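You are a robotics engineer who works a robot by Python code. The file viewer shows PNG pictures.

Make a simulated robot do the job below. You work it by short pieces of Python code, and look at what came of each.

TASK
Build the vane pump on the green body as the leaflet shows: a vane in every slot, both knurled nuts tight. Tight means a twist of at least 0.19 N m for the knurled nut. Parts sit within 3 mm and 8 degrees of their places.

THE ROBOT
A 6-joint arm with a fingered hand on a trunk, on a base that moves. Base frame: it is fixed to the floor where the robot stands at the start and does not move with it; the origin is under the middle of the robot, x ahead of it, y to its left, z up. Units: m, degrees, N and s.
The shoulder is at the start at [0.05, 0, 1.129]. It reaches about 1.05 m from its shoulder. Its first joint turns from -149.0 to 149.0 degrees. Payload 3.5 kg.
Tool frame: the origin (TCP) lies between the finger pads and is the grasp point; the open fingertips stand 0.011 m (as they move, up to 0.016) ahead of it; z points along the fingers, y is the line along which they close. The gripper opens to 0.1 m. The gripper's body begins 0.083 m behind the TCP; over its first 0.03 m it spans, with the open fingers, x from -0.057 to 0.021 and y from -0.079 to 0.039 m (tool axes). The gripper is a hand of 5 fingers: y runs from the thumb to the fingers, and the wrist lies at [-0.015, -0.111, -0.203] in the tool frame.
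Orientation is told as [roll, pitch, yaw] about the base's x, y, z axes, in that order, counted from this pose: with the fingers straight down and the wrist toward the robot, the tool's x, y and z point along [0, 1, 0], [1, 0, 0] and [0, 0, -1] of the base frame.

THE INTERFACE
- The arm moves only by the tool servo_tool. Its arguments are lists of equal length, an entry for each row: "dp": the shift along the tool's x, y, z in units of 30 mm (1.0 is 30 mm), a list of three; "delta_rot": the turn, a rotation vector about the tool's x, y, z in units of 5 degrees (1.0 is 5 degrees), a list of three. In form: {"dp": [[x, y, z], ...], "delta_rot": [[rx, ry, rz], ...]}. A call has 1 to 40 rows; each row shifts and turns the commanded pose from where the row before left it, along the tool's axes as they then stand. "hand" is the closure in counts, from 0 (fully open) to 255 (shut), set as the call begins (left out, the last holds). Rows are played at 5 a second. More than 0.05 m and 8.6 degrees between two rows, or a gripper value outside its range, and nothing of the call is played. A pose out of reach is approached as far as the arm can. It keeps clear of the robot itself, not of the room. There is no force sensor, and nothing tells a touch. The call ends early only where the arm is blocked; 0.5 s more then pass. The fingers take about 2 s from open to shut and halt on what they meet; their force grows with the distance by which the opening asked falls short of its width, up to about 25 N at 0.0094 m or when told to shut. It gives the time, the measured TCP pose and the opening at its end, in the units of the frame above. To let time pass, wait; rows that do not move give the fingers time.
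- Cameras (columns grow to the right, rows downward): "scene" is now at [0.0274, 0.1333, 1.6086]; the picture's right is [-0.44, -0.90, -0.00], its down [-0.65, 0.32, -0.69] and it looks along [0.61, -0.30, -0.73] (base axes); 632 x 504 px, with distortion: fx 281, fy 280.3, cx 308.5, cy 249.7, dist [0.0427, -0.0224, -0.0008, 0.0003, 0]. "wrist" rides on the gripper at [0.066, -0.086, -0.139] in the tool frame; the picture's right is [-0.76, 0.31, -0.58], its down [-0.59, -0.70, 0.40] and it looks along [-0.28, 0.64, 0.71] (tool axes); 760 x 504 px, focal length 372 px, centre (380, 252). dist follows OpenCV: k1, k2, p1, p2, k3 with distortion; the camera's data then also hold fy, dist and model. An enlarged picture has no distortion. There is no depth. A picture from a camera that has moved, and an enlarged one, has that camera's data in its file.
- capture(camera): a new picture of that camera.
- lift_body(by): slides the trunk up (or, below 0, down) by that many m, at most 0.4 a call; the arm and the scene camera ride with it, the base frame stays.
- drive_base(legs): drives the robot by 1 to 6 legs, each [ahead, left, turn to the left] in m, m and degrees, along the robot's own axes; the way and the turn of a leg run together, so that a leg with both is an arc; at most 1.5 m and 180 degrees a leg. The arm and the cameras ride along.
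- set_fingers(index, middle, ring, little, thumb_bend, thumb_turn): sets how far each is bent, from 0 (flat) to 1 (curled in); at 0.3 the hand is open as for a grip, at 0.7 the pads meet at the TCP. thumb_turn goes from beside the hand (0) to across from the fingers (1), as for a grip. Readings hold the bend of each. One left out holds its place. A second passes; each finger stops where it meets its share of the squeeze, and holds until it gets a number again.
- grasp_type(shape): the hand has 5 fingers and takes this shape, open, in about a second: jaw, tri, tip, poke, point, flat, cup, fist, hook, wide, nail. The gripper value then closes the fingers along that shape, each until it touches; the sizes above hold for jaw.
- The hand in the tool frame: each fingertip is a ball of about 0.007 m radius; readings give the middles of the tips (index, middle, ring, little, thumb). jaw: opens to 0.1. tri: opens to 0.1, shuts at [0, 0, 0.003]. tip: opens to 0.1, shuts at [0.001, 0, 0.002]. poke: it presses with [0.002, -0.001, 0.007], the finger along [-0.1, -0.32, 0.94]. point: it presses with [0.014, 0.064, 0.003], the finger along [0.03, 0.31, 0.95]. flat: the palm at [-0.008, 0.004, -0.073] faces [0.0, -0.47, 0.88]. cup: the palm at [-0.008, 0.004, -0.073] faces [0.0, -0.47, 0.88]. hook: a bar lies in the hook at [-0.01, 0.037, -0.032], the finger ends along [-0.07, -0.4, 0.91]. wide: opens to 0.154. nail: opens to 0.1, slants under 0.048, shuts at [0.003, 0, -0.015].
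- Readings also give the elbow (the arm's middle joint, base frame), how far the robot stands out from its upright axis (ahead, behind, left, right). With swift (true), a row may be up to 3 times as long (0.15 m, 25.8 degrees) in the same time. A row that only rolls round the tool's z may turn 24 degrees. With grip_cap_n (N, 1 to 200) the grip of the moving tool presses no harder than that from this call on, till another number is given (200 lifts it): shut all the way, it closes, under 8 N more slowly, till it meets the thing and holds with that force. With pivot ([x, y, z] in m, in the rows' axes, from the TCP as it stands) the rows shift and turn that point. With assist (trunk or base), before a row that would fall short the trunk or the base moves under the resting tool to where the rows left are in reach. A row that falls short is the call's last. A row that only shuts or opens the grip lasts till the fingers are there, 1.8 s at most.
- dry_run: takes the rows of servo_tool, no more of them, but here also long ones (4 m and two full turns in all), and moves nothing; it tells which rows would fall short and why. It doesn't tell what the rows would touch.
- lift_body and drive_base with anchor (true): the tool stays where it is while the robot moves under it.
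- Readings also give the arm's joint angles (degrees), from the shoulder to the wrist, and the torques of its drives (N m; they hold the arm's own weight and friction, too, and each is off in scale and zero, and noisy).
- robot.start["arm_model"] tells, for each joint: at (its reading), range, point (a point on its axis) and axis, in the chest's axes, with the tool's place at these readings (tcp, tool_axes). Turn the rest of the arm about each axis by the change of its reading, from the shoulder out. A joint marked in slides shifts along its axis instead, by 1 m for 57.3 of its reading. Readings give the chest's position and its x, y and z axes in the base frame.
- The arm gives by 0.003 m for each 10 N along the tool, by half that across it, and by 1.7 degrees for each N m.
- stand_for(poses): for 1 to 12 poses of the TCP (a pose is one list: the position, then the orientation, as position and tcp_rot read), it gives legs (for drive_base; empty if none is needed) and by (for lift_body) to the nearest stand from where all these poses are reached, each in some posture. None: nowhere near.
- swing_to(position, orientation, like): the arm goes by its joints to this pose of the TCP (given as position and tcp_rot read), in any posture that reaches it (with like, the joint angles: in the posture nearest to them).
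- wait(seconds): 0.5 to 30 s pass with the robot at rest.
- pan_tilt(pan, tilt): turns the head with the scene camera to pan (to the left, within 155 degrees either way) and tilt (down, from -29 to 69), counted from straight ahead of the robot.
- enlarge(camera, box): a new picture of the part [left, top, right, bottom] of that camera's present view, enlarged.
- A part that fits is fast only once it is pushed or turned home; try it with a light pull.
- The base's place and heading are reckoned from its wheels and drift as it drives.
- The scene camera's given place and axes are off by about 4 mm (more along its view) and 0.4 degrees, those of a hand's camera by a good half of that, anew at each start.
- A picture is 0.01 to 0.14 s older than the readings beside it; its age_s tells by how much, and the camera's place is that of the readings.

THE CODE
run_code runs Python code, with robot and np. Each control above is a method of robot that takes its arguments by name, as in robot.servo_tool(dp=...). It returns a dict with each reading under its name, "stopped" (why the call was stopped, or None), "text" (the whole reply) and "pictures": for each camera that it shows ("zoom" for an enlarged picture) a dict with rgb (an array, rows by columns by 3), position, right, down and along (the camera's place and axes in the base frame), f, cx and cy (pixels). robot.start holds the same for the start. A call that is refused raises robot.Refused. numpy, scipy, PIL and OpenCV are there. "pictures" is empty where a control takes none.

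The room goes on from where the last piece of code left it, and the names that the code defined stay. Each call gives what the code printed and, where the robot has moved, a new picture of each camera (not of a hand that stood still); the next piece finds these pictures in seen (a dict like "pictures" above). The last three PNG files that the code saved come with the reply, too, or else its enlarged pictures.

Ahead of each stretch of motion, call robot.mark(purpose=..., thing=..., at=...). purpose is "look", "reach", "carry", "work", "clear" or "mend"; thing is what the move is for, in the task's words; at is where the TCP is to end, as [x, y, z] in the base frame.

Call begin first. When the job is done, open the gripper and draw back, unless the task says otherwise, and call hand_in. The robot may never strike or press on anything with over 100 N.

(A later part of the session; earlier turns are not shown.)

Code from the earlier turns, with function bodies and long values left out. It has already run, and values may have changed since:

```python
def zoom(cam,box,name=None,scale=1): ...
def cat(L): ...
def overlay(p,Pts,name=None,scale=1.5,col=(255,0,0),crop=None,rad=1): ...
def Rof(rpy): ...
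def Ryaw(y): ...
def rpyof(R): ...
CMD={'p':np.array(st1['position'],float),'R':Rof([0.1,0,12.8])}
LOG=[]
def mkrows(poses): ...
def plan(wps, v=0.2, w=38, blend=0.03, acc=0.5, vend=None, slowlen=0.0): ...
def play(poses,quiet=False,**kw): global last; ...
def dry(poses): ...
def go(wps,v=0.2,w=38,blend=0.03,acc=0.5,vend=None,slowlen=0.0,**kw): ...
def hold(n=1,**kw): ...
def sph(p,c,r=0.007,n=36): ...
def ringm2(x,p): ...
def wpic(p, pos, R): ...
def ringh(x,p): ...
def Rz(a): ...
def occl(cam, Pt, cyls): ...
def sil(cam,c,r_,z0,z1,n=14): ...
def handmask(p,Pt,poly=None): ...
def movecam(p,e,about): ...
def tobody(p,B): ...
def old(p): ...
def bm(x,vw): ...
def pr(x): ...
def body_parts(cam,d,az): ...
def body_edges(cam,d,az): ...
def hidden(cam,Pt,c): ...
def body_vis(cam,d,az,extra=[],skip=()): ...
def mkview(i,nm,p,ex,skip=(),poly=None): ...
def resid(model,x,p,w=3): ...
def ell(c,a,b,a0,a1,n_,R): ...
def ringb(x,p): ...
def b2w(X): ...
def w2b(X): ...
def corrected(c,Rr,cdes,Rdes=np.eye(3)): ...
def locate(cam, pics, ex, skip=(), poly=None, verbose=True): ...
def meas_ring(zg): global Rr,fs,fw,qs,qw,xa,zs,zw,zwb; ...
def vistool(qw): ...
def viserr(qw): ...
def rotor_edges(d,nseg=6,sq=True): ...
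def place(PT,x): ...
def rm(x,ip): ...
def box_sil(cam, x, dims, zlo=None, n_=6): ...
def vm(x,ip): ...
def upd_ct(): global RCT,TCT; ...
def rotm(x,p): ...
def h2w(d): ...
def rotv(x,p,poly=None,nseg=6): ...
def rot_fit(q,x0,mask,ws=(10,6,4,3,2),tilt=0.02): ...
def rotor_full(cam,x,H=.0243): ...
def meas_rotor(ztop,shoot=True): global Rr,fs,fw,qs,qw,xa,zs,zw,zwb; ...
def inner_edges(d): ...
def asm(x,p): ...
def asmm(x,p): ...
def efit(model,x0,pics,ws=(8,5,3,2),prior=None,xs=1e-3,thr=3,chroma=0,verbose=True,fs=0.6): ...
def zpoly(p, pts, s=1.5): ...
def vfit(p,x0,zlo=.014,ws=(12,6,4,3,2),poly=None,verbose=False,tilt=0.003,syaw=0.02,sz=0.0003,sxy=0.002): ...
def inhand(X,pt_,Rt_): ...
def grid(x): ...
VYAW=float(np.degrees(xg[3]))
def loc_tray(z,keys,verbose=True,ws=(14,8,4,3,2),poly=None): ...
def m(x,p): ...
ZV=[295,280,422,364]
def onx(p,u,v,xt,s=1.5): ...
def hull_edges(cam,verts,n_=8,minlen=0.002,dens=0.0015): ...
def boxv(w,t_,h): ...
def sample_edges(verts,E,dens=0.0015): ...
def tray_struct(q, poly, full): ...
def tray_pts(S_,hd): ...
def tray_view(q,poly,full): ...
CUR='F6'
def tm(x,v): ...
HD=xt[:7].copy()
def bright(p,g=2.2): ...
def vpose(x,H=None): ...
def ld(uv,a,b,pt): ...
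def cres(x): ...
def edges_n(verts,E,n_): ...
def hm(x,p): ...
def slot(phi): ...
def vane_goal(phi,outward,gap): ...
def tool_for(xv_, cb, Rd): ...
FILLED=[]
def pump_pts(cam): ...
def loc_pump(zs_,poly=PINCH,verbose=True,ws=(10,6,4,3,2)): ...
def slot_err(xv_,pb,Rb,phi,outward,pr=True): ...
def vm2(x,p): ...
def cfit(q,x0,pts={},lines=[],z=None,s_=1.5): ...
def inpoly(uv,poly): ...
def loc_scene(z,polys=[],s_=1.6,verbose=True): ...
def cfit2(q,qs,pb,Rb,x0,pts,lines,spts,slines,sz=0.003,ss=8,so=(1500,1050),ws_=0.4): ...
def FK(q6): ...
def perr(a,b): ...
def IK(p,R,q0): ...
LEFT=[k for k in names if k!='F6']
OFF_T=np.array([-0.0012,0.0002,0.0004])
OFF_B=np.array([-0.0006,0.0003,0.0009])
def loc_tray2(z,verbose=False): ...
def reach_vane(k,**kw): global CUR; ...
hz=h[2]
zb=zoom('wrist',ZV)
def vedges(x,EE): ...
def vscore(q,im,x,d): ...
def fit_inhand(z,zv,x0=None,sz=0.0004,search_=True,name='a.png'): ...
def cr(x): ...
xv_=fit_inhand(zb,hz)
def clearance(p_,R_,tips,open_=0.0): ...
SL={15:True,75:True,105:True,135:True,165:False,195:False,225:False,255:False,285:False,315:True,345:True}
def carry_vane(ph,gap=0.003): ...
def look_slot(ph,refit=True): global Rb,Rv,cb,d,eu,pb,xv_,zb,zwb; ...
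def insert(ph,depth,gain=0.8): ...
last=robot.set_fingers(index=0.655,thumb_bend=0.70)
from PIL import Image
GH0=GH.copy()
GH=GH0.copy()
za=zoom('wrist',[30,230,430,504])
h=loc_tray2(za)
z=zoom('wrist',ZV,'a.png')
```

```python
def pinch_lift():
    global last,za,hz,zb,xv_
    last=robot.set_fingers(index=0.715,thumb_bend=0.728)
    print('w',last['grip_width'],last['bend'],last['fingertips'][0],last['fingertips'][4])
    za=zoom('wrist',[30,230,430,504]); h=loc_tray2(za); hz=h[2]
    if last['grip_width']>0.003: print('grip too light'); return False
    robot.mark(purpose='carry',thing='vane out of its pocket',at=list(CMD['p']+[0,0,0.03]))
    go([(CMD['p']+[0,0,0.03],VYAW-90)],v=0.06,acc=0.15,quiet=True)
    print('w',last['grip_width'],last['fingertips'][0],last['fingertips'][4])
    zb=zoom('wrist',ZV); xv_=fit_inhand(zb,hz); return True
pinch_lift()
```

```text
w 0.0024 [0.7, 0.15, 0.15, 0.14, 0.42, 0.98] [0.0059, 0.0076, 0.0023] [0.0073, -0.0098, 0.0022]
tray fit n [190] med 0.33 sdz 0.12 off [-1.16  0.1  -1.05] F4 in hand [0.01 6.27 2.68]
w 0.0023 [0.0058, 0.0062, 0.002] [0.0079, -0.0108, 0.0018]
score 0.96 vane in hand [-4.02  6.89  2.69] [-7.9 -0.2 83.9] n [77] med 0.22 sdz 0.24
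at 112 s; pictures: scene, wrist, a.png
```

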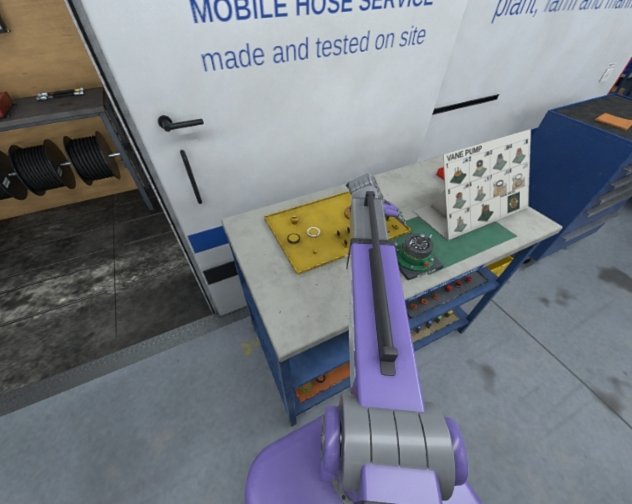

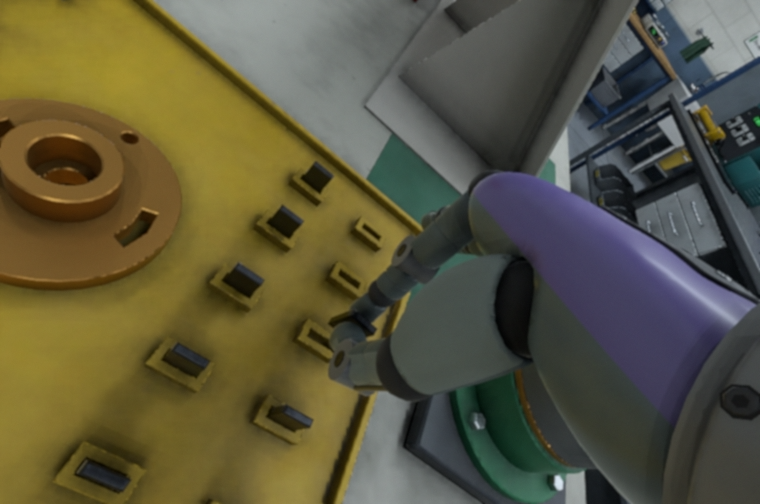

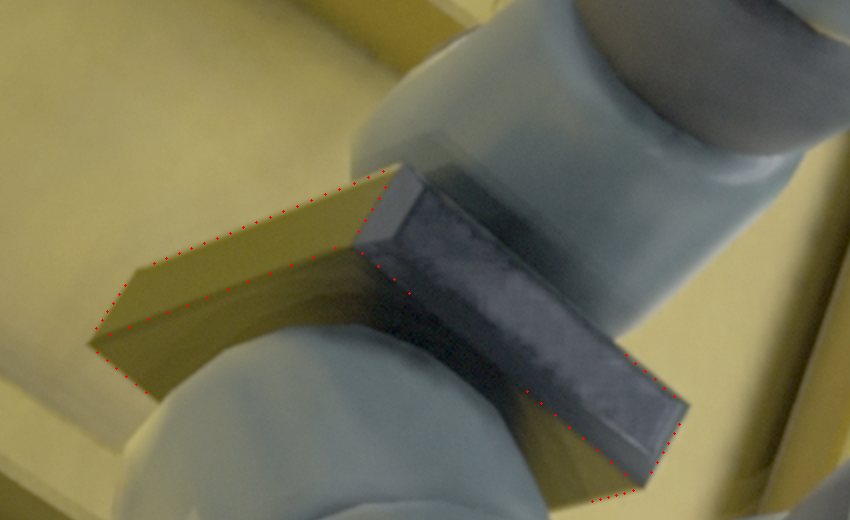

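```python
def rooms(depth=0.007):
    for ph in SL:
        if ph in FILLED: continue
        p_,R_=tool_for(xv_,*vane_goal(ph,SL[ph],-depth))
        print(ph,SL[ph],np.round(rpyof(R_),1),clearance(p_,R_,last['fingertips']),'open3',clearance(p_,R_,last['fingertips'],0.003))
rooms()
```

```text
75 True [0.7 7.9 0.2] {'th-stL': 3.9, 'ix-ring': 3.0} open3 {'ix-ring': 2.6}
105 True [ 0.7  7.9 30.2] {'ix-ring': 3.0} open3 {'ix-stL': 4.0, 'ix-ring': 2.6}
135 True [ 0.7  7.9 60.2] {'ix-stL': -0.3, 'ix-ring': 3.0, 'ix2-stL': -2.0} open3 {'ix-stL': -3.1, 'ix-ring': 2.6, 'ix2-stL': -4.4}
165 False [  0.7   7.9 -89.8] {'ix-ring': 3.0} open3 {'ix-ring': 2.6}
195 False [  0.7   7.9 -59.8] {'ix-ring': 3.0} open3 {'ix-ring': 2.6}
225 False [  0.7   7.9 -29.8] {'ix-stR': 0.1, 'ix-ring': 3.0, 'ix2-stR': -1.4} open3 {'ix-stR': -2.2, 'ix-ring': 2.6, 'ix2-stR': -3.3}
255 False [0.7 7.9 0.2] {'ix-ring': 3.0} open3 {'ix-ring': 2.6}
285 False [ 0.7  7.9 30.2] {'th-stR': 3.8, 'ix-ring': 3.0} open3 {'th-stR': 4.0, 'ix-ring': 2.6}
315 True [   0.7    7.9 -119.8] {'ix-stR': -0.5, 'ix-ring': 3.0, 'ix2-stR': -2.2} open3 {'ix-stR': -3.3, 'ix-ring': 2.6, 'ix2-stR': -4.5}
345 True [  0.7   7.9 -89.8] {'ix-ring': 3.0} open3 {'ix-ring': 2.6}
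at 112 s; pictures: none, as the robot has not moved
```

```python
carry_vane(345); look_slot(345)
print(last['grip_width'],last['fingertips'][0],last['fingertips'][4])
```

```text
t=114.5 rows=11 pos=[0.6694, -0.202, 0.9833] rot=[0.8, 7.9, -89.7] err_mm=[0.7 0.  0. ] err_deg=[ 0.03 -0.15  0.06] w=0.0023 stop=None
   q=[43.0, 97.1, 0.0, 5.4, -24.8, -81.5, 60.0] tq=[0.22, 21.47, 0.02, 2.36, -0.56, 0.59, 0.01] chestz=1.1292
pump fit n [189] med 0.42 sd [0.08 0.07 0.14] off [-0.32  0.42  1.08]
slot 345: radial 0.33 tang 0.08 gap 3.18 mm; tilt_u -0.2 tilt_t -0.1 yaw -0.0
0.0023 [0.0058, 0.0062, 0.002] [0.0079, -0.0108, 0.0018]
at 114 s; pictures: scene, wrist, a.png, b.png
```

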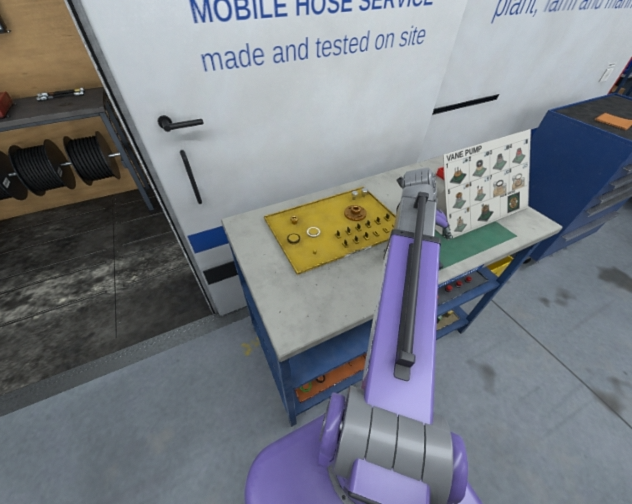

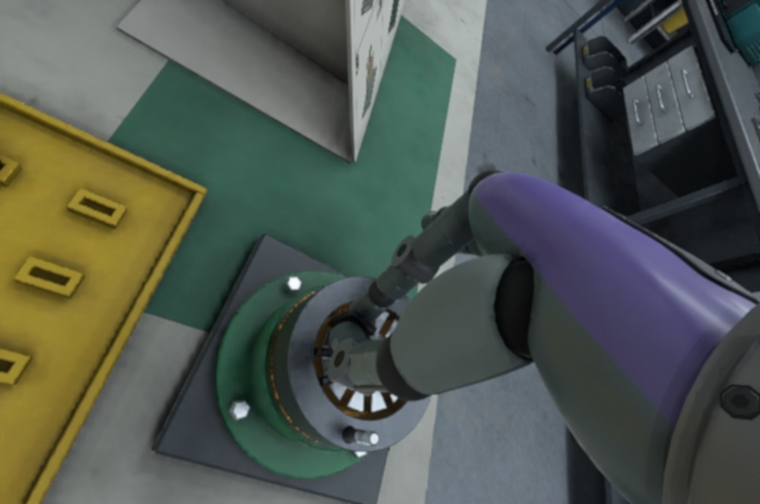

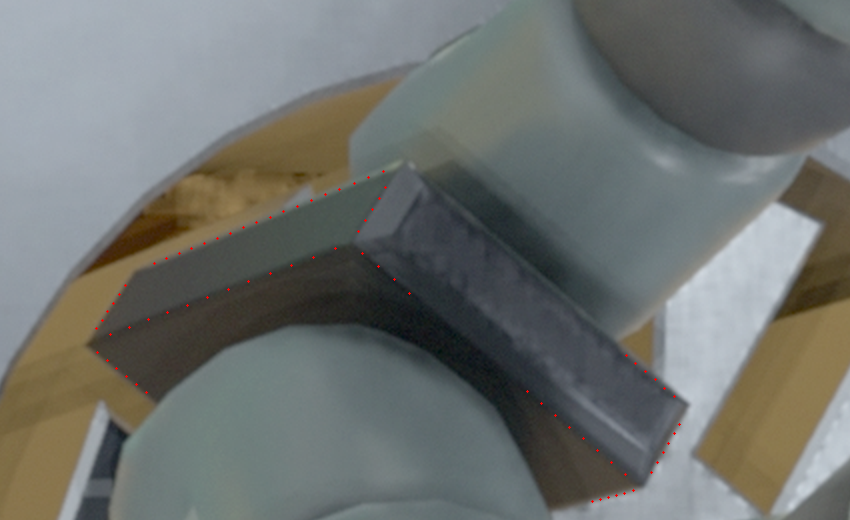

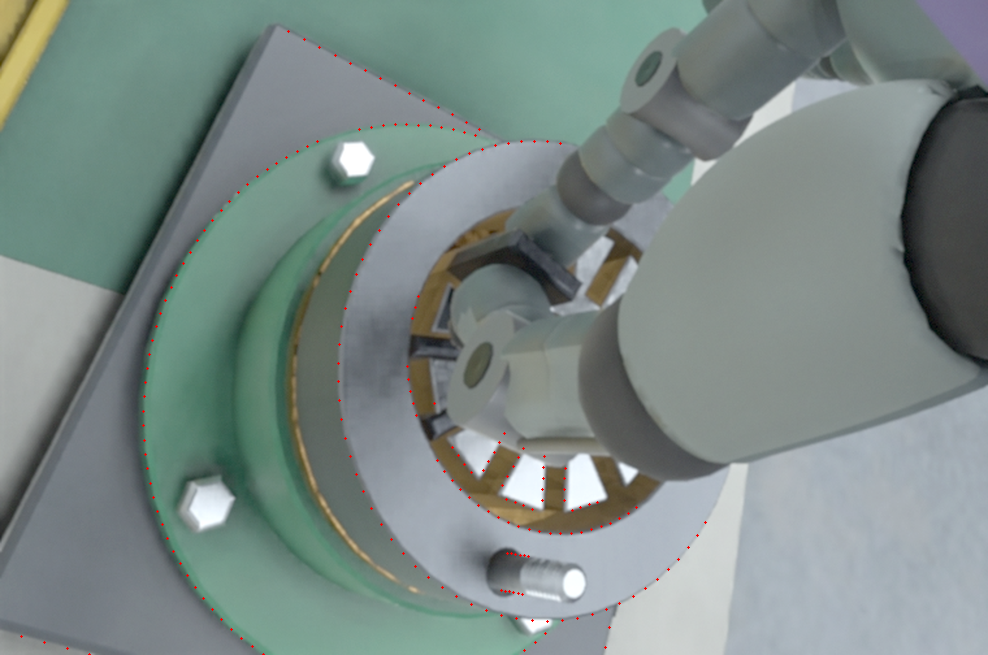

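```python
insert(345,0.0065); look_slot(345)
x2=fit_inhand(zb,xv_[2],x0=xv_,search_=False,name=None)
print(last['grip_width'],last['fingertips'][0],last['fingertips'][4])
```

```text
t=115.8 rows=5 pos=[0.6694, -0.2015, 0.9735] rot=[0.8, 7.9, -89.7] err_mm=[ 1.   0.5 -0.2] err_deg=[ 0.03 -0.15  0.06] w=0.0023 stop=None
   q=[43.2, 96.1, 0.0, 5.3, -24.8, -80.6, 60.3] tq=[0.39, 21.55, 0.51, 2.04, -0.54, 0.63, -0.05] chestz=1.1292
pump fit n [175] med 0.42 sd [0.08 0.06 0.14] off [-1.11 -0.49  1.1 ]
slot 345: radial -0.63 tang -0.98 gap -6.38 mm; tilt_u -0.2 tilt_t -0.2 yaw -0.0
vane in hand [-3.7   6.75  2.52] [-6.2 -0.7 83.7] n [70] med 0.22 sdz 0.24
0.0023 [0.0058, 0.0062, 0.002] [0.0079, -0.0108, 0.0018]
at 116 s; pictures: scene, wrist, a.png, b.png
```

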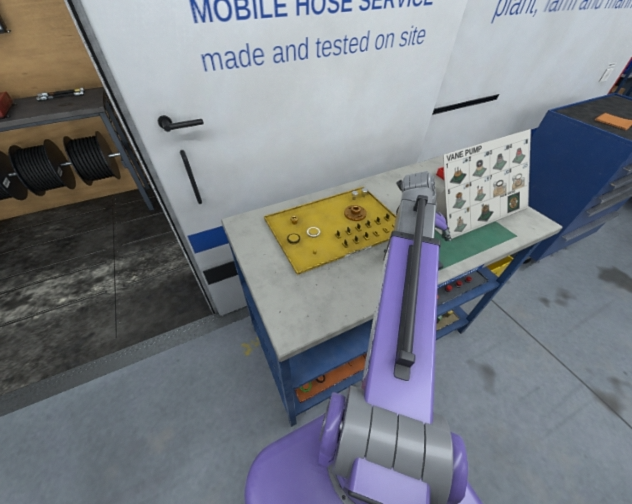

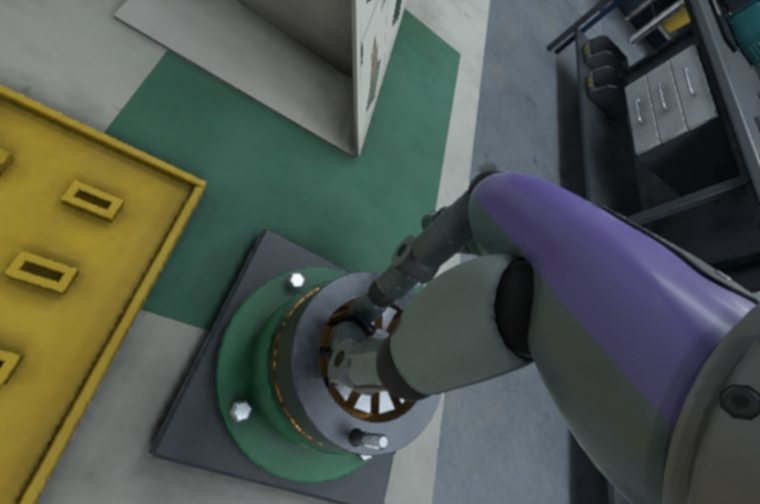

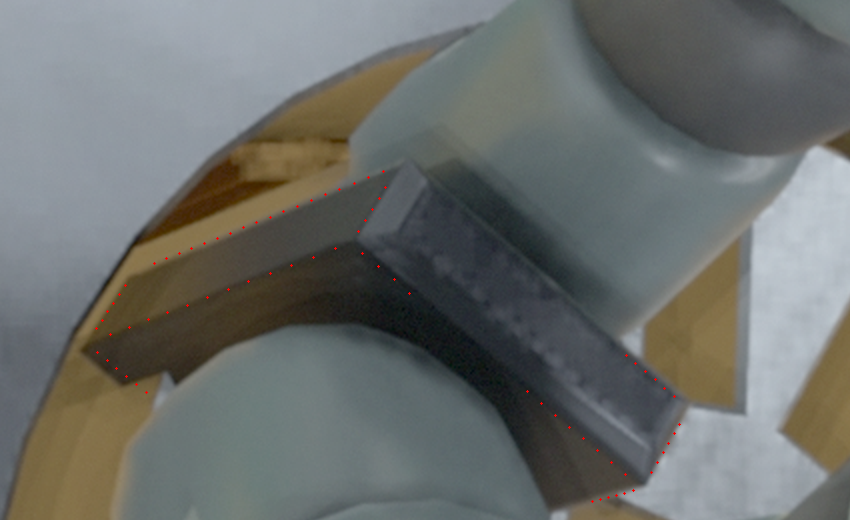

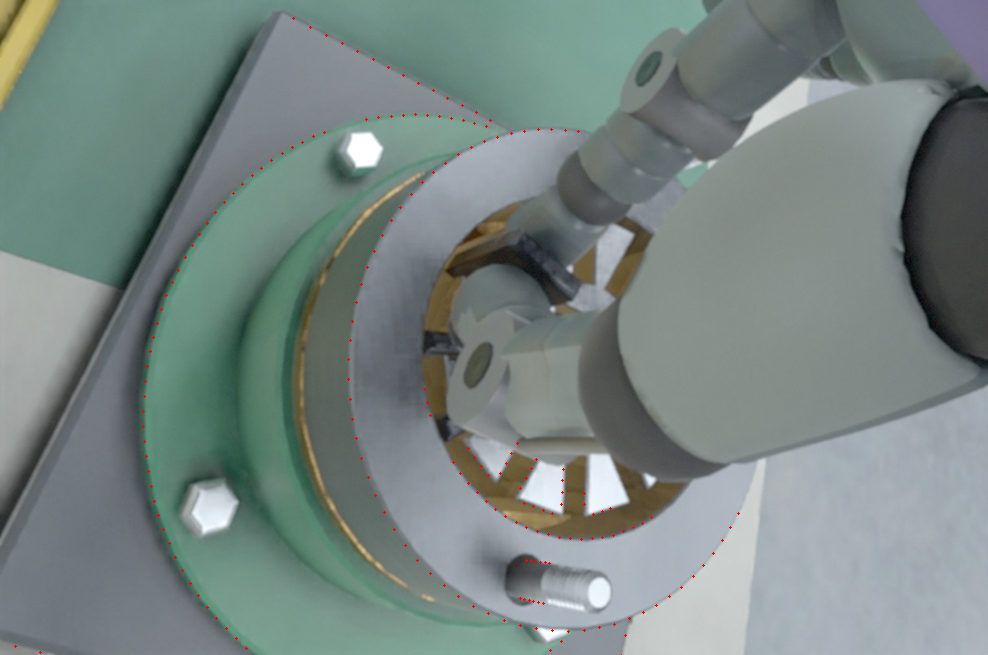

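```python
def release(ph,index=0.655,thumb=0.67):
    global last
    robot.mark(purpose='clear',thing='vane',at=[float(v) for v in CMD['p']])
    last=robot.set_fingers(index=index,thumb_bend=thumb)
    print(last['grip_width'],last['fingertips'][0],last['fingertips'][4])
    z=zoom('wrist',[295,280,405,380]); Image.fromarray(bright(z)['rgb']).save('a.png')
    FILLED.append(ph); LEFT.remove(CUR)
release(345)
```

```text
0.011 [0.0067, 0.0106, 0.003] [0.0057, -0.0153, 0.0027]
at 118 s; pictures: scene, wrist, a.png
```

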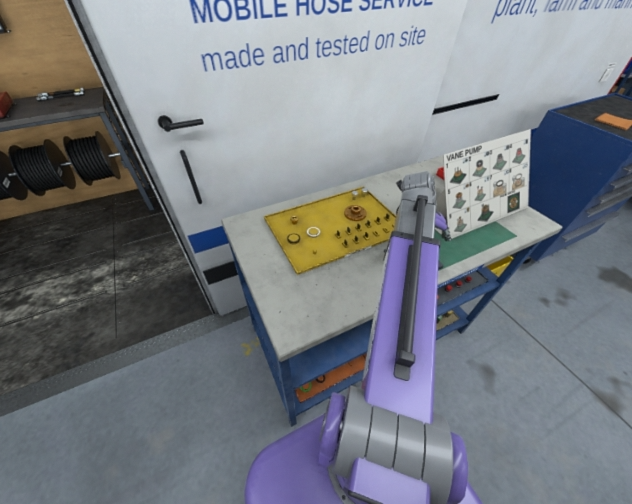

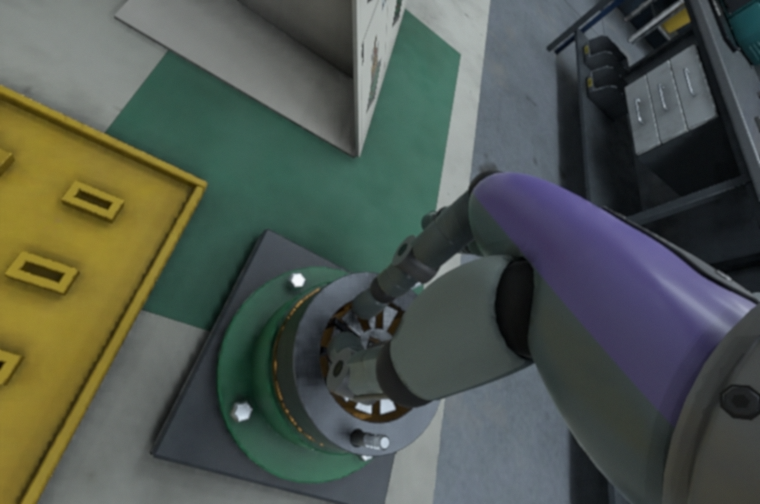

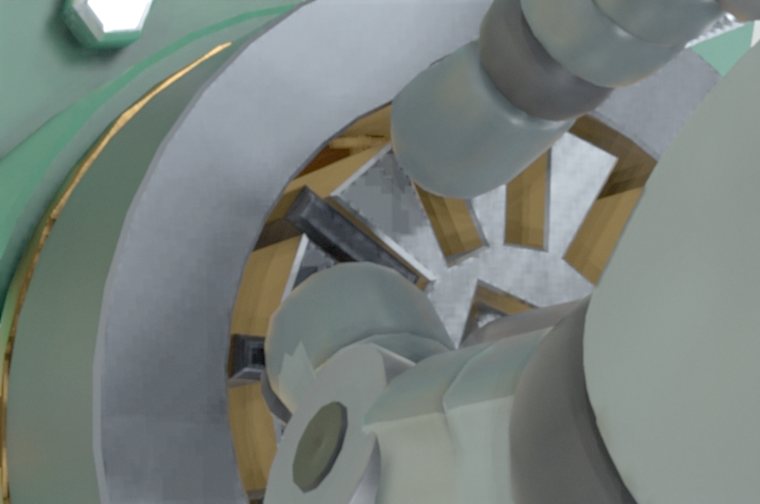

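```python
print(OFF_T,OFF_B)
GH=np.array([-0.0014,0.0063,0.0012])
def fetch(k):
    global za,h
    reach_vane(k,quiet=True)
    tp=last['fingertips']; print('tips',tp[0],tp[4],'stopped',last['stopped'])
    za=zoom('wrist',[30,230,430,504]); h=loc_tray2(za)
    ci=tp[0][1]-0.0072-(h[0]+0.0019); ct=(h[0]-0.0019)-(tp[4][1]+0.0072)
    print('clear index %.1f thumb %.1f'%(ci*1e3,ct*1e3))
    ok=abs(h[1]-0.0063)<0.0015 and -0.0005<h[2]<0.0035 and ci>0 and ct>0
    if not ok: zoom('wrist',ZV,'a.png'); print('CHECK'); return False
    return pinch_lift()
if fetch('F3'): rooms()
```

```text
[-0.0012  0.0002  0.0004] [-0.0006  0.0003  0.0009]
tips [0.0066, 0.0133, 0.0038] [0.0057, -0.0153, 0.0027] stopped None
tray fit n [178] med 0.31 sdz 0.12 off [-1.76 -1.14 -2.08] F3 in hand [-2.57  7.14  3.69]
clear index 6.8 thumb 3.6
CHECK
at 120 s; pictures: scene, wrist, a.png
```

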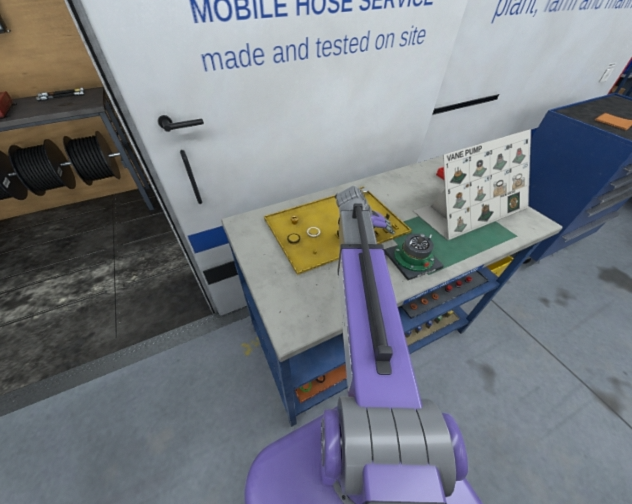

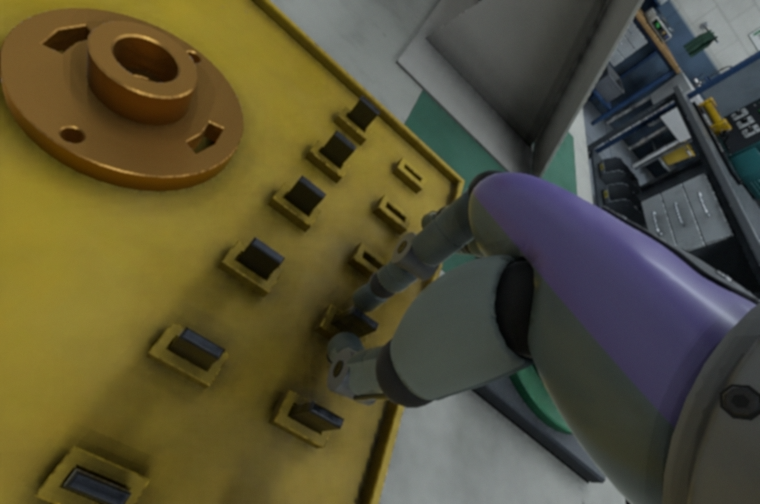

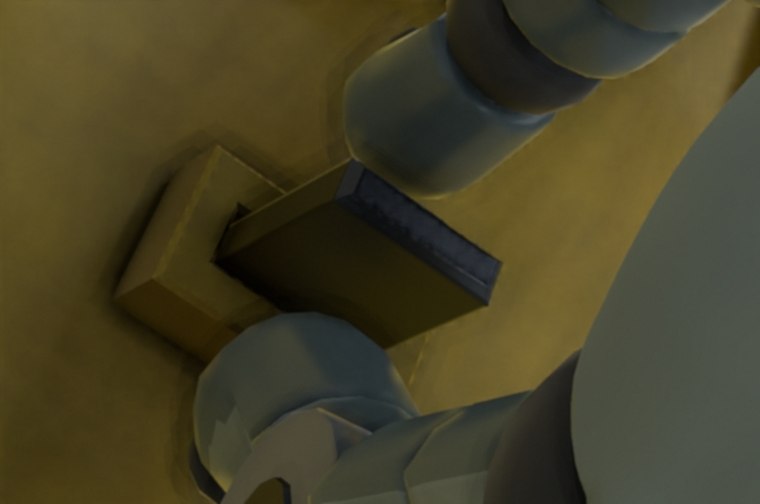

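```python
print(np.array(last['position'])-CMD['p'], last['tcp_rot'], rpyof(CMD['R']))
for L in LOG[-12:]: print(L[0].round(4),((np.array(L[2])-L[0])*1e3).round(1))
Image.fromarray(bright(loc_tray2.q)['rgb']).save('b.png'); overlay(bright(loc_tray2.q),loc_tray2.pts,'b.png',scale=1.5)
```

```text
[-0.0011 -0.0013 -0.0019] [-0.1, 0.0, -77.2] [  0.       0.     -77.1419]
[ 0.6667 -0.1878  0.9738] [-0.4  0.7 -0.1]
[ 0.7978 -0.1633  0.9069] [0.2 0.5 0.6]
[ 0.7978 -0.1633  0.9369] [0.3 0.9 0.1]
[ 0.7982 -0.1652  0.9065] [0.7 0.9 0.5]
[ 0.7982 -0.1652  0.9365] [-0.9  1.5  0.2]
[ 0.6678 -0.19    0.9846] [-0.2  0.5 -0.3]
[ 0.6681 -0.1901  0.9767] [ 1.3  1.  -0.2]
[ 0.7883 -0.1217  0.9065] [-0.4 -0.1  0.2]
[ 0.7883 -0.1217  0.9365] [ 0.1  0.9 -2.1]
[ 0.6687 -0.202   0.9833] [0.7 0.  0. ]
[ 0.6684 -0.202   0.9737] [ 1.   0.5 -0.2]
[ 0.7788 -0.0802  0.9065] [-1.1 -1.3 -1.9]
at 120 s; pictures: b.png
```

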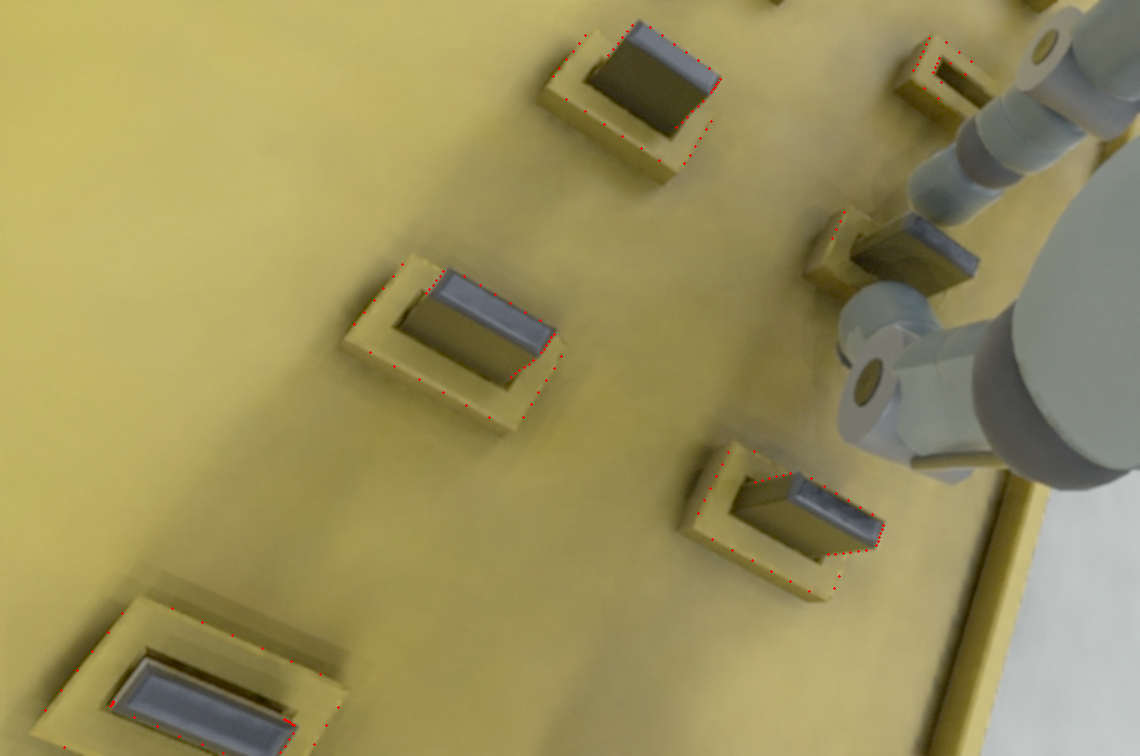

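```python
if pinch_lift(): rooms(0.005)
```

```text
w 0.0052 [0.71, 0.15, 0.15, 0.14, 0.41, 0.99] [0.0055, 0.006, 0.0016] [0.0041, -0.0138, 0.0037]
tray fit n [174] med 0.30 sdz 0.13 off [-1.91 -1.37 -2.2 ] F3 in hand [-2.77  7.33  3.81]
grip too light
at 122 s; pictures: scene, wrist, 267_zoom.png
```

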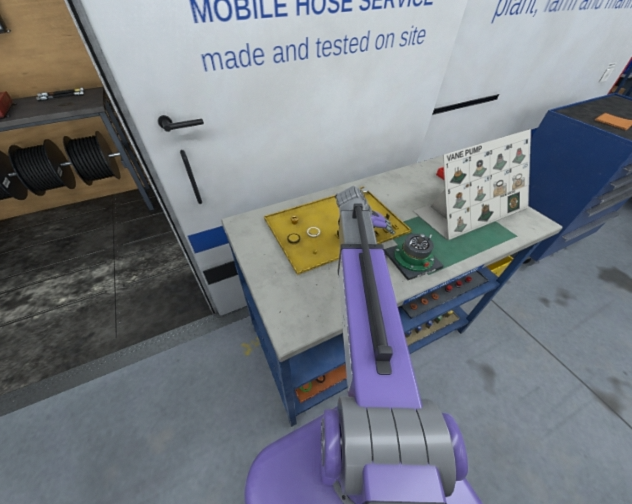

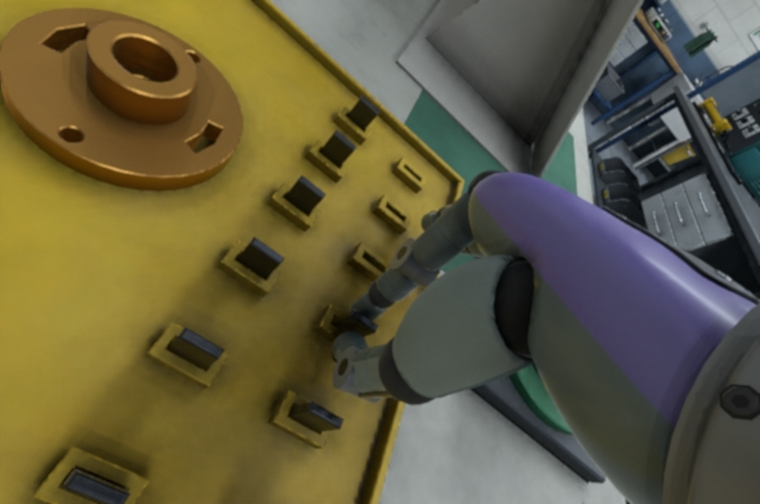

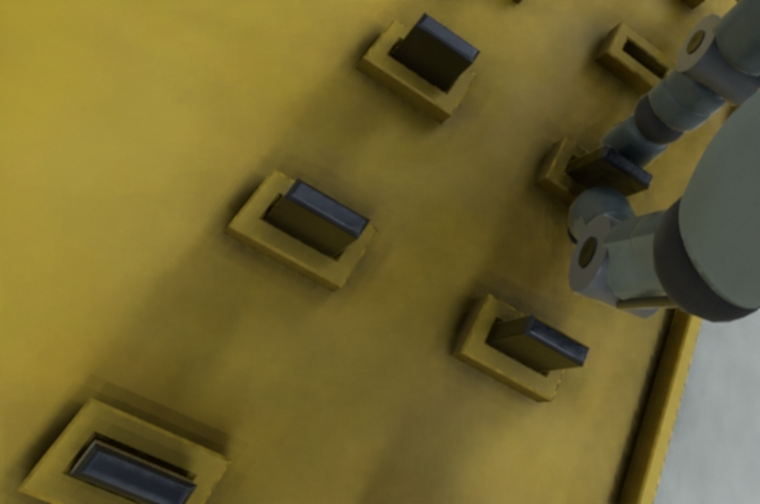

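```python
z=zoom('wrist',ZV); Image.fromarray(bright(z)['rgb']).save('a.png'); print(HD)
```

```text
[ 0.0241  0.0131  0.0165  0.0055 -0.0172  0.0149  0.0038]
at 122 s; pictures: a.png
```

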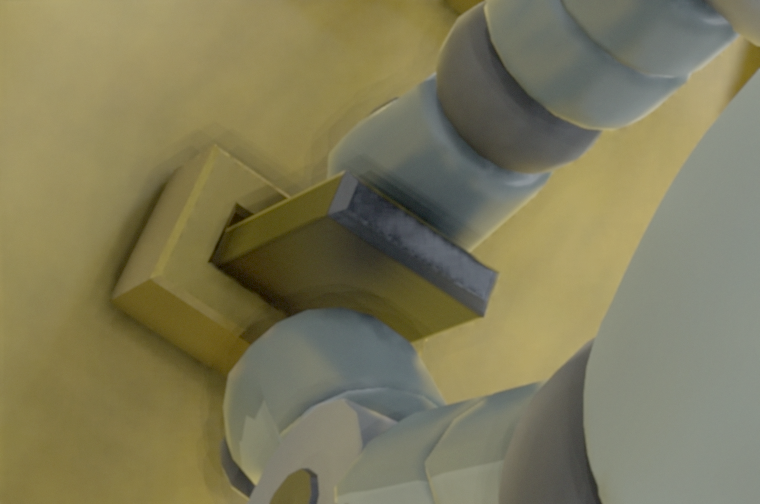

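```python
last=robot.set_fingers(thumb_bend=0.735)
print('w',last['grip_width'],last['bend'],last['fingertips'][0],last['fingertips'][4])
z=zoom('wrist',ZV); Image.fromarray(bright(z)['rgb']).save('a.png')
```

```text
w 0.0057 [0.7, 0.15, 0.15, 0.14, 0.41, 0.99] [0.0067, 0.0081, 0.0024] [0.0046, -0.0131, 0.0036]
at 123 s; pictures: scene, wrist, a.png
```

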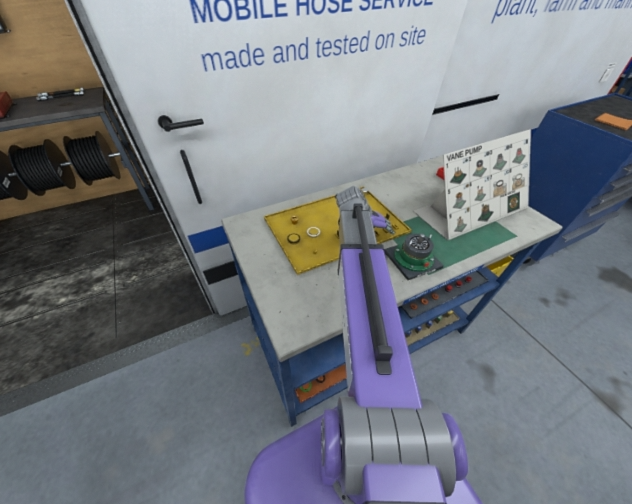

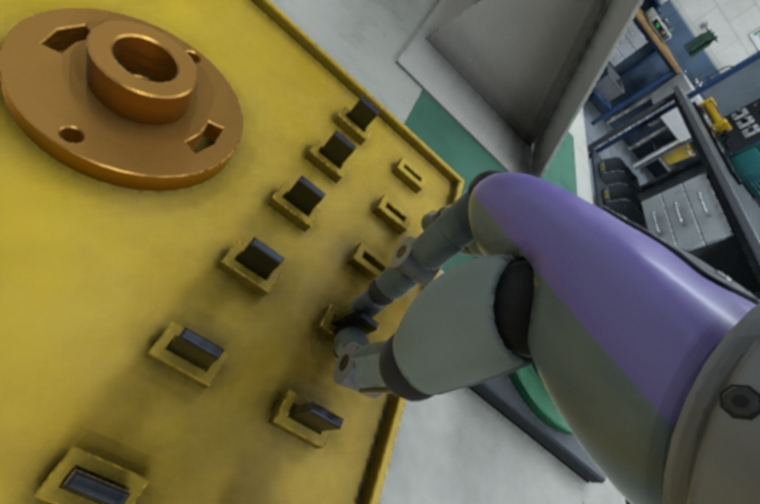

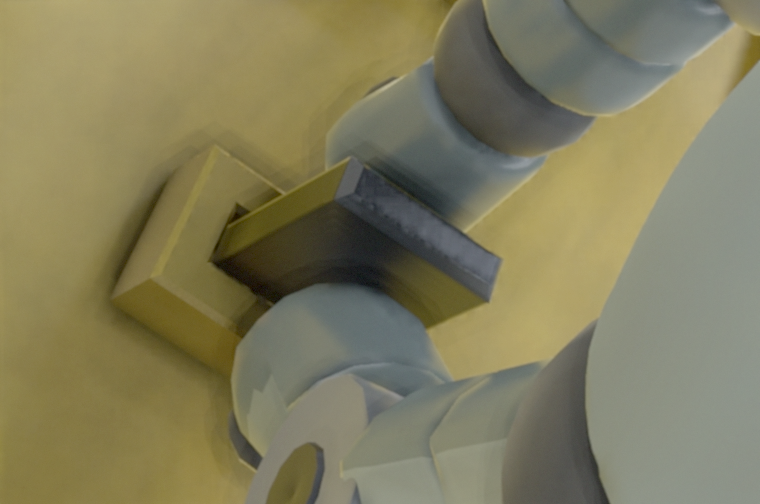

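```python
hz=0.0038
def lift_fit():
    global zb,xv_
    robot.mark(purpose='carry',thing='vane out of its pocket',at=list(CMD['p']+[0,0,0.03]))
    go([(CMD['p']+[0,0,0.03],VYAW-90)],v=0.06,acc=0.15,quiet=True)
    print('w',last['grip_width'],last['fingertips'][0],last['fingertips'][4])
    zb=zoom('wrist',ZV); xv_=fit_inhand(zb,hz)
lift_fit(); rooms(0.005)
```

```text
w 0.0001 [0.0058, -0.0002, -0.0016] [0.0034, -0.013, 0.0026]
score 0.52 vane in hand [-1.48  7.92  3.89] [-21.8  -1.   44.8] n [58] med 0.24 sdz 0.32
75 True [15.2 15.9 41.6] {'th-shaft': -3.3, 'hubA-shaft': -1.7, 'th2-shaft': -2.3} open3 {'th-shaft': -2.6, 'hubA-shaft': 0.9, 'th2-shaft': 0.3}
105 True [15.2 15.9 71.6] {'th-shaft': -3.1, 'hubA-shaft': -1.7, 'th2-shaft': -2.3, 'ix-stL': 1.1, 'ix2-stL': 0.6} open3 {'th-shaft': -2.4, 'hubA-shaft': 0.9, 'th2-shaft': 0.3, 'ix-stL': -1.1, 'ix2-stL': -1.4}
135 True [ 15.2  15.9 101.6] {'th-shaft': -2.8, 'hubA-shaft': -1.8, 'th2-shaft': -2.5} open3 {'th-shaft': -2.1, 'hubA-shaft': 0.7, 'th2-shaft': 0.1, 'ix2-stL': 2.8}
165 False [ 15.2  15.9 -48.4] {} open3 {}
195 False [ 15.2  15.9 -18.4] {} open3 {}
225 False [15.2 15.9 11.6] {} open3 {}
255 False [15.2 15.9 41.6] {} open3 {}
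285 False [15.2 15.9 71.6] {'th-stR': -7.8, 'hubA-stR': 1.1, 'th2-stR': 1.0} open3 {'th-stR': -7.8, 'hubA-stR': 3.9, 'th2-stR': 3.8}
315 True [ 15.2  15.9 -78.4] {'th-shaft': -3.7, 'hubA-shaft': -2.2, 'th2-shaft': -2.8, 'ix2-stR': 3.8} open3 {'th-shaft': -3.0, 'hubA-shaft': 0.4, 'th2-shaft': -0.2, 'ix-stR': 3.9, 'ix2-stR': 2.2}
at 125 s; pictures: scene, wrist, a.png
```

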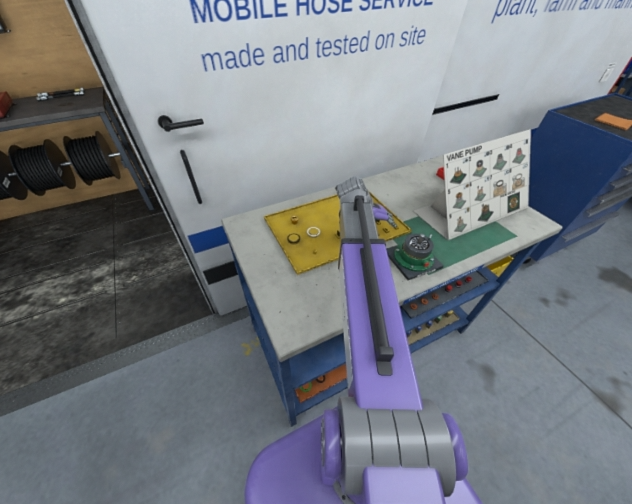

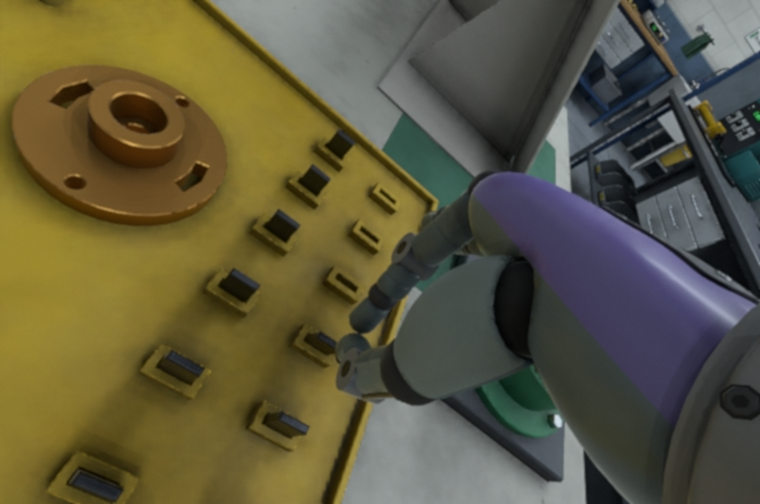

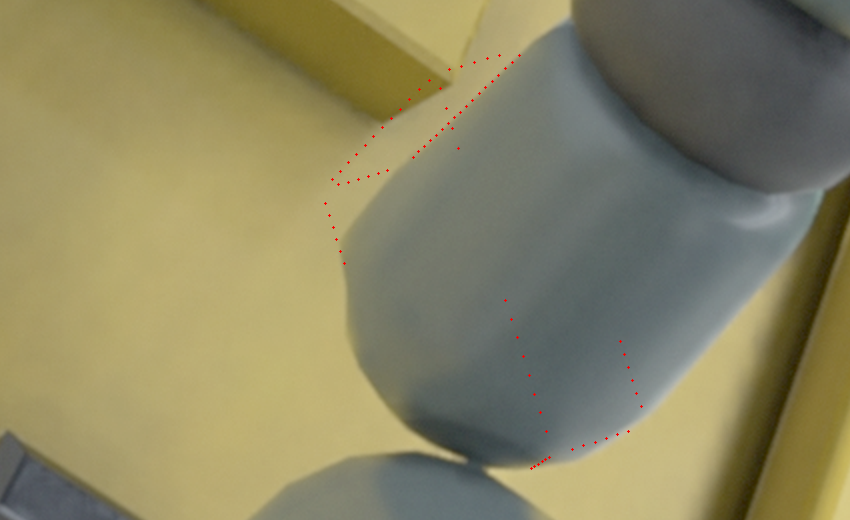

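```python
print(last['text'][:700])
z=zoom('wrist',[300,160,620,440]); Image.fromarray(bright(z)['rgb']).save('a.png')
z=zoom('scene',[335,175,415,240]); Image.fromarray(z['rgb']).save('b.png')
```

```text
time_s: 124.6
position: [0.7786, -0.0812, 0.9358]
tcp_rot: [-0.1, 0.1, -77.2]
grip_width: 0.0001
shape: fingers
bend: [0.75, 0.15, 0.15, 0.14, 0.41, 1.0]
fingertips: [[0.0058, -0.0002, -0.0016], [-0.0111, 0.0815, -0.0051], [-0.0297, 0.0761, -0.011], [-0.0474, 0.0637, -0.0292], [0.0034, -0.013, 0.0026]]
joint angles: [26.8, 91.0, 0.0, 6.8, -33.7, -75.1, 67.4]
joint torques: [0.54, 22.38, 1.01, 0.24, -0.69, 0.53, -0.09]
elbow: [0.6438, 0.0442, 1.1378]
joints allow a turn about the tool's z of: [70.0, -180.0]
trunk travel left (down, up): [-0.624, 0.086]
robot x, y, heading: [0.1115, 0.1573, 12.8]
stands out: [0.684, 0.341, 0.31, 0.471]
chest position: [0.1103, 0.1574, 1.1292]
chest axes: [[0.9
at 125 s; pictures: a.png, b.png
```

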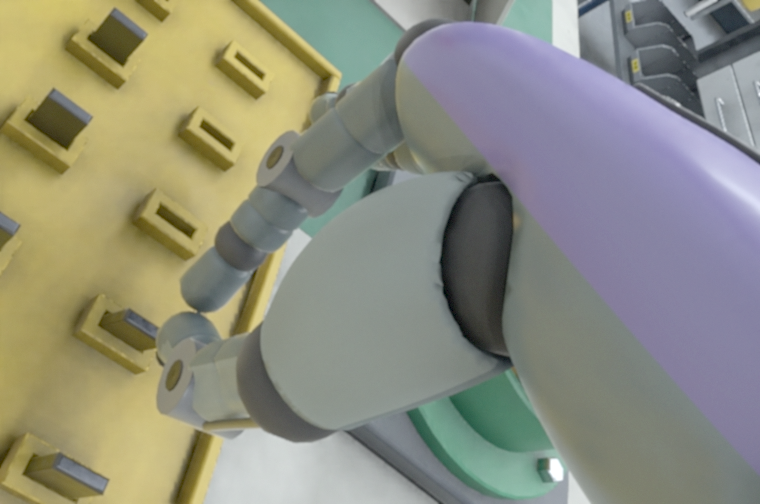

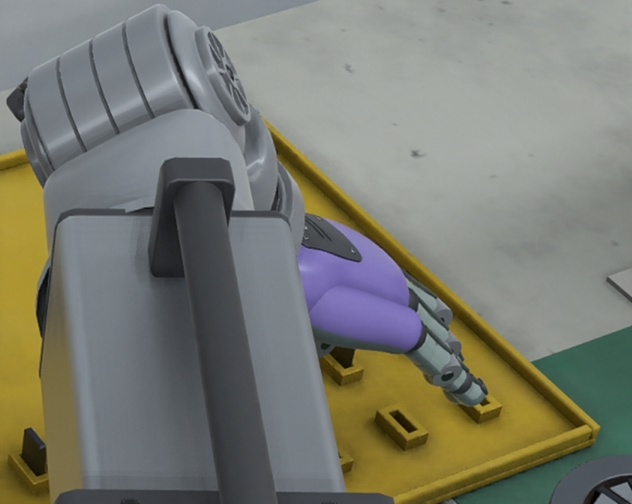

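```python
robot.mark(purpose='mend',thing='vane',at=[float(v) for v in CMD['p']])
last=robot.set_fingers(index=0.655,thumb_bend=0.45,thumb_turn=0.955)
print('w',last['grip_width'],last['bend'],last['fingertips'][0],last['fingertips'][4])
```

```text
w 0.0197 [0.71, 0.15, 0.15, 0.14, 0.41, 0.96] [0.0056, 0.0054, 0.0005] [0.0081, -0.0287, 0.0041]
at 126 s; pictures: scene, wrist
```

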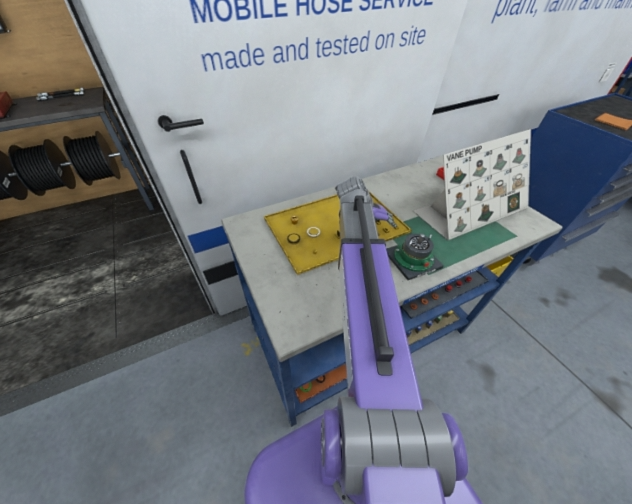

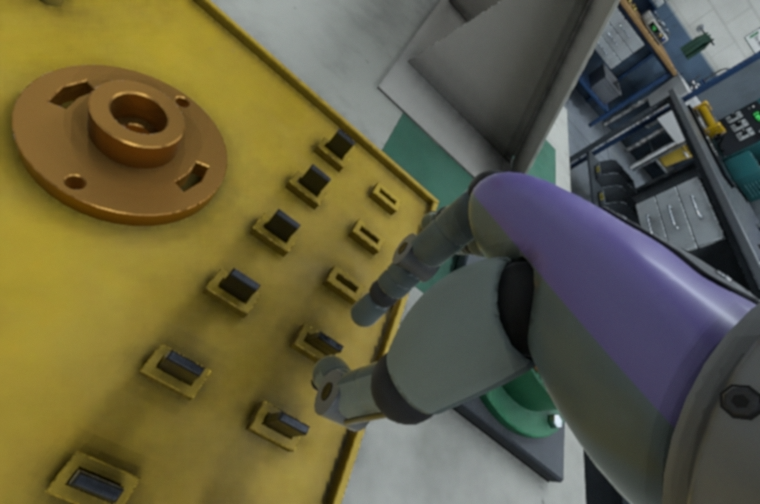

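```python
last=robot.wait(seconds=0.5)
print(last['time_s'],'w',last['grip_width'],last['bend'],last['fingertips'][0],last['fingertips'][4])
```

```text
126.4 w 0.0298 [0.68, 0.15, 0.15, 0.14, 0.41, 0.96] [0.0059, 0.0095, 0.0031] [0.0075, -0.0344, 0.0041]
at 126 s; pictures: scene, wrist
```

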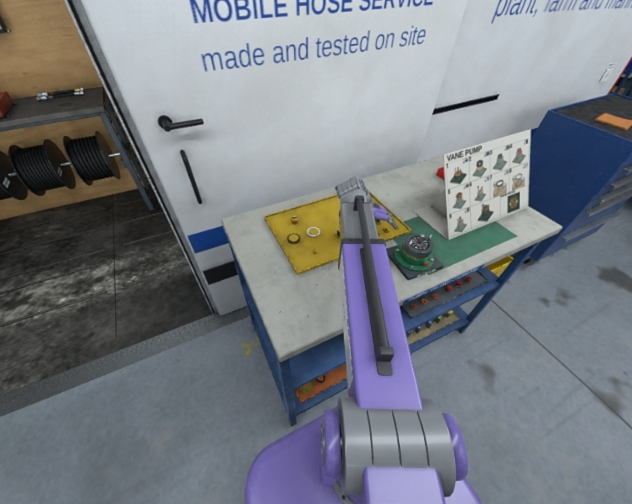

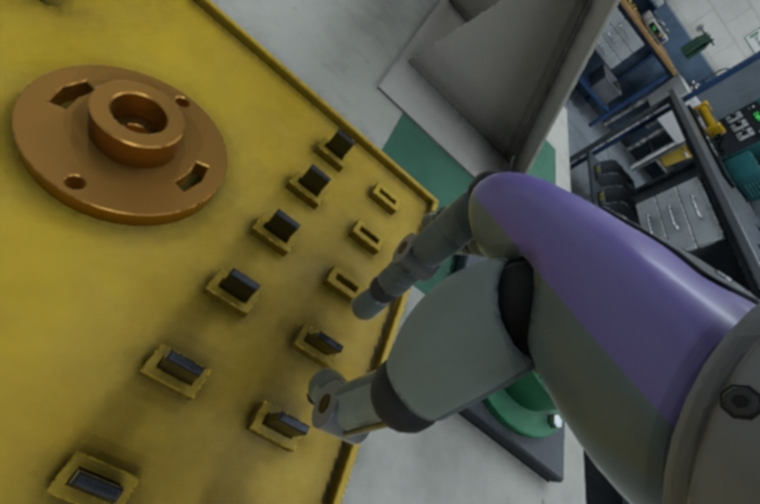

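```python
def fs():
    print(last['time_s'],'w',last['grip_width'],last['bend'],last['fingertips'][0],last['fingertips'][4])
last=robot.set_fingers(thumb_bend=0.28); fs()
last=robot.wait(seconds=0.8); fs()
```

```text
127.8 w 0.0559 [0.68, 0.15, 0.15, 0.14, 0.14, 0.94] [0.0064, 0.0108, 0.0026] [0.0069, -0.0604, 0.0028]
128.6 w 0.0578 [0.68, 0.15, 0.15, 0.14, 0.12, 0.95] [0.0064, 0.0108, 0.0026] [0.0073, -0.0621, 0.0025]
at 129 s; pictures: scene, wrist
```

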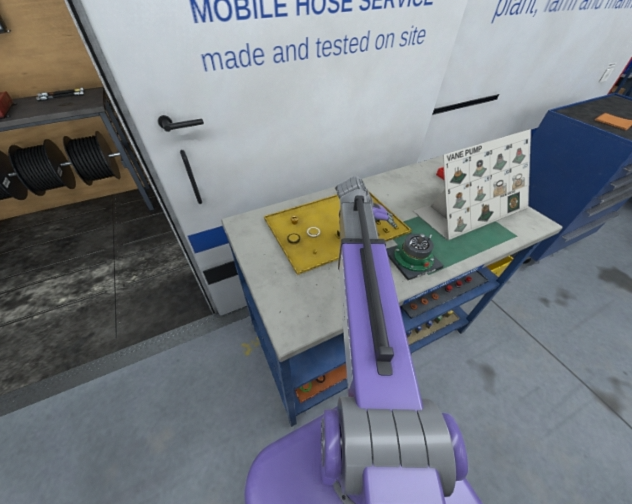

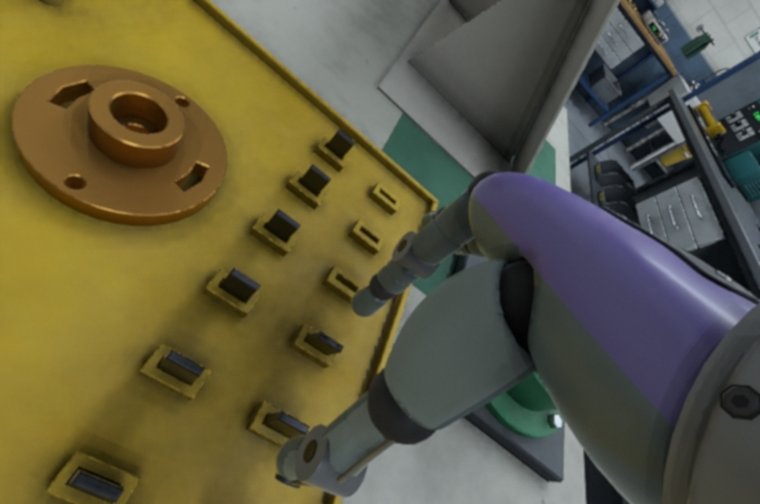

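```python
last=robot.grasp_type(shape='jaw'); print(last['text'][:420])
```

```text
time_s: 129.5
position: [0.7787, -0.0812, 0.9357]
tcp_rot: [-0.1, 0.0, -77.2]
grip_width: 0.0996
shape: jaw
bend: [0.33, 0.29, 0.28, 0.26, 0.13, 0.98]
fingertips: [[0.0069, 0.054, -0.0003], [-0.0104, 0.0581, 0.0024], [-0.0279, 0.0584, 0.0004], [-0.0446, 0.0568, -0.0228], [-0.0006, -0.0583, 0.0026]]
joint angles: [26.8, 91.0, 0.0, 6.8, -33.7, -75.1, 67.4]
joint torques: [0.05, 22.23, -0.14, 0.25, -0.67, 0.46, -0.08]
e
at 129 s; pictures: scene, wrist
```

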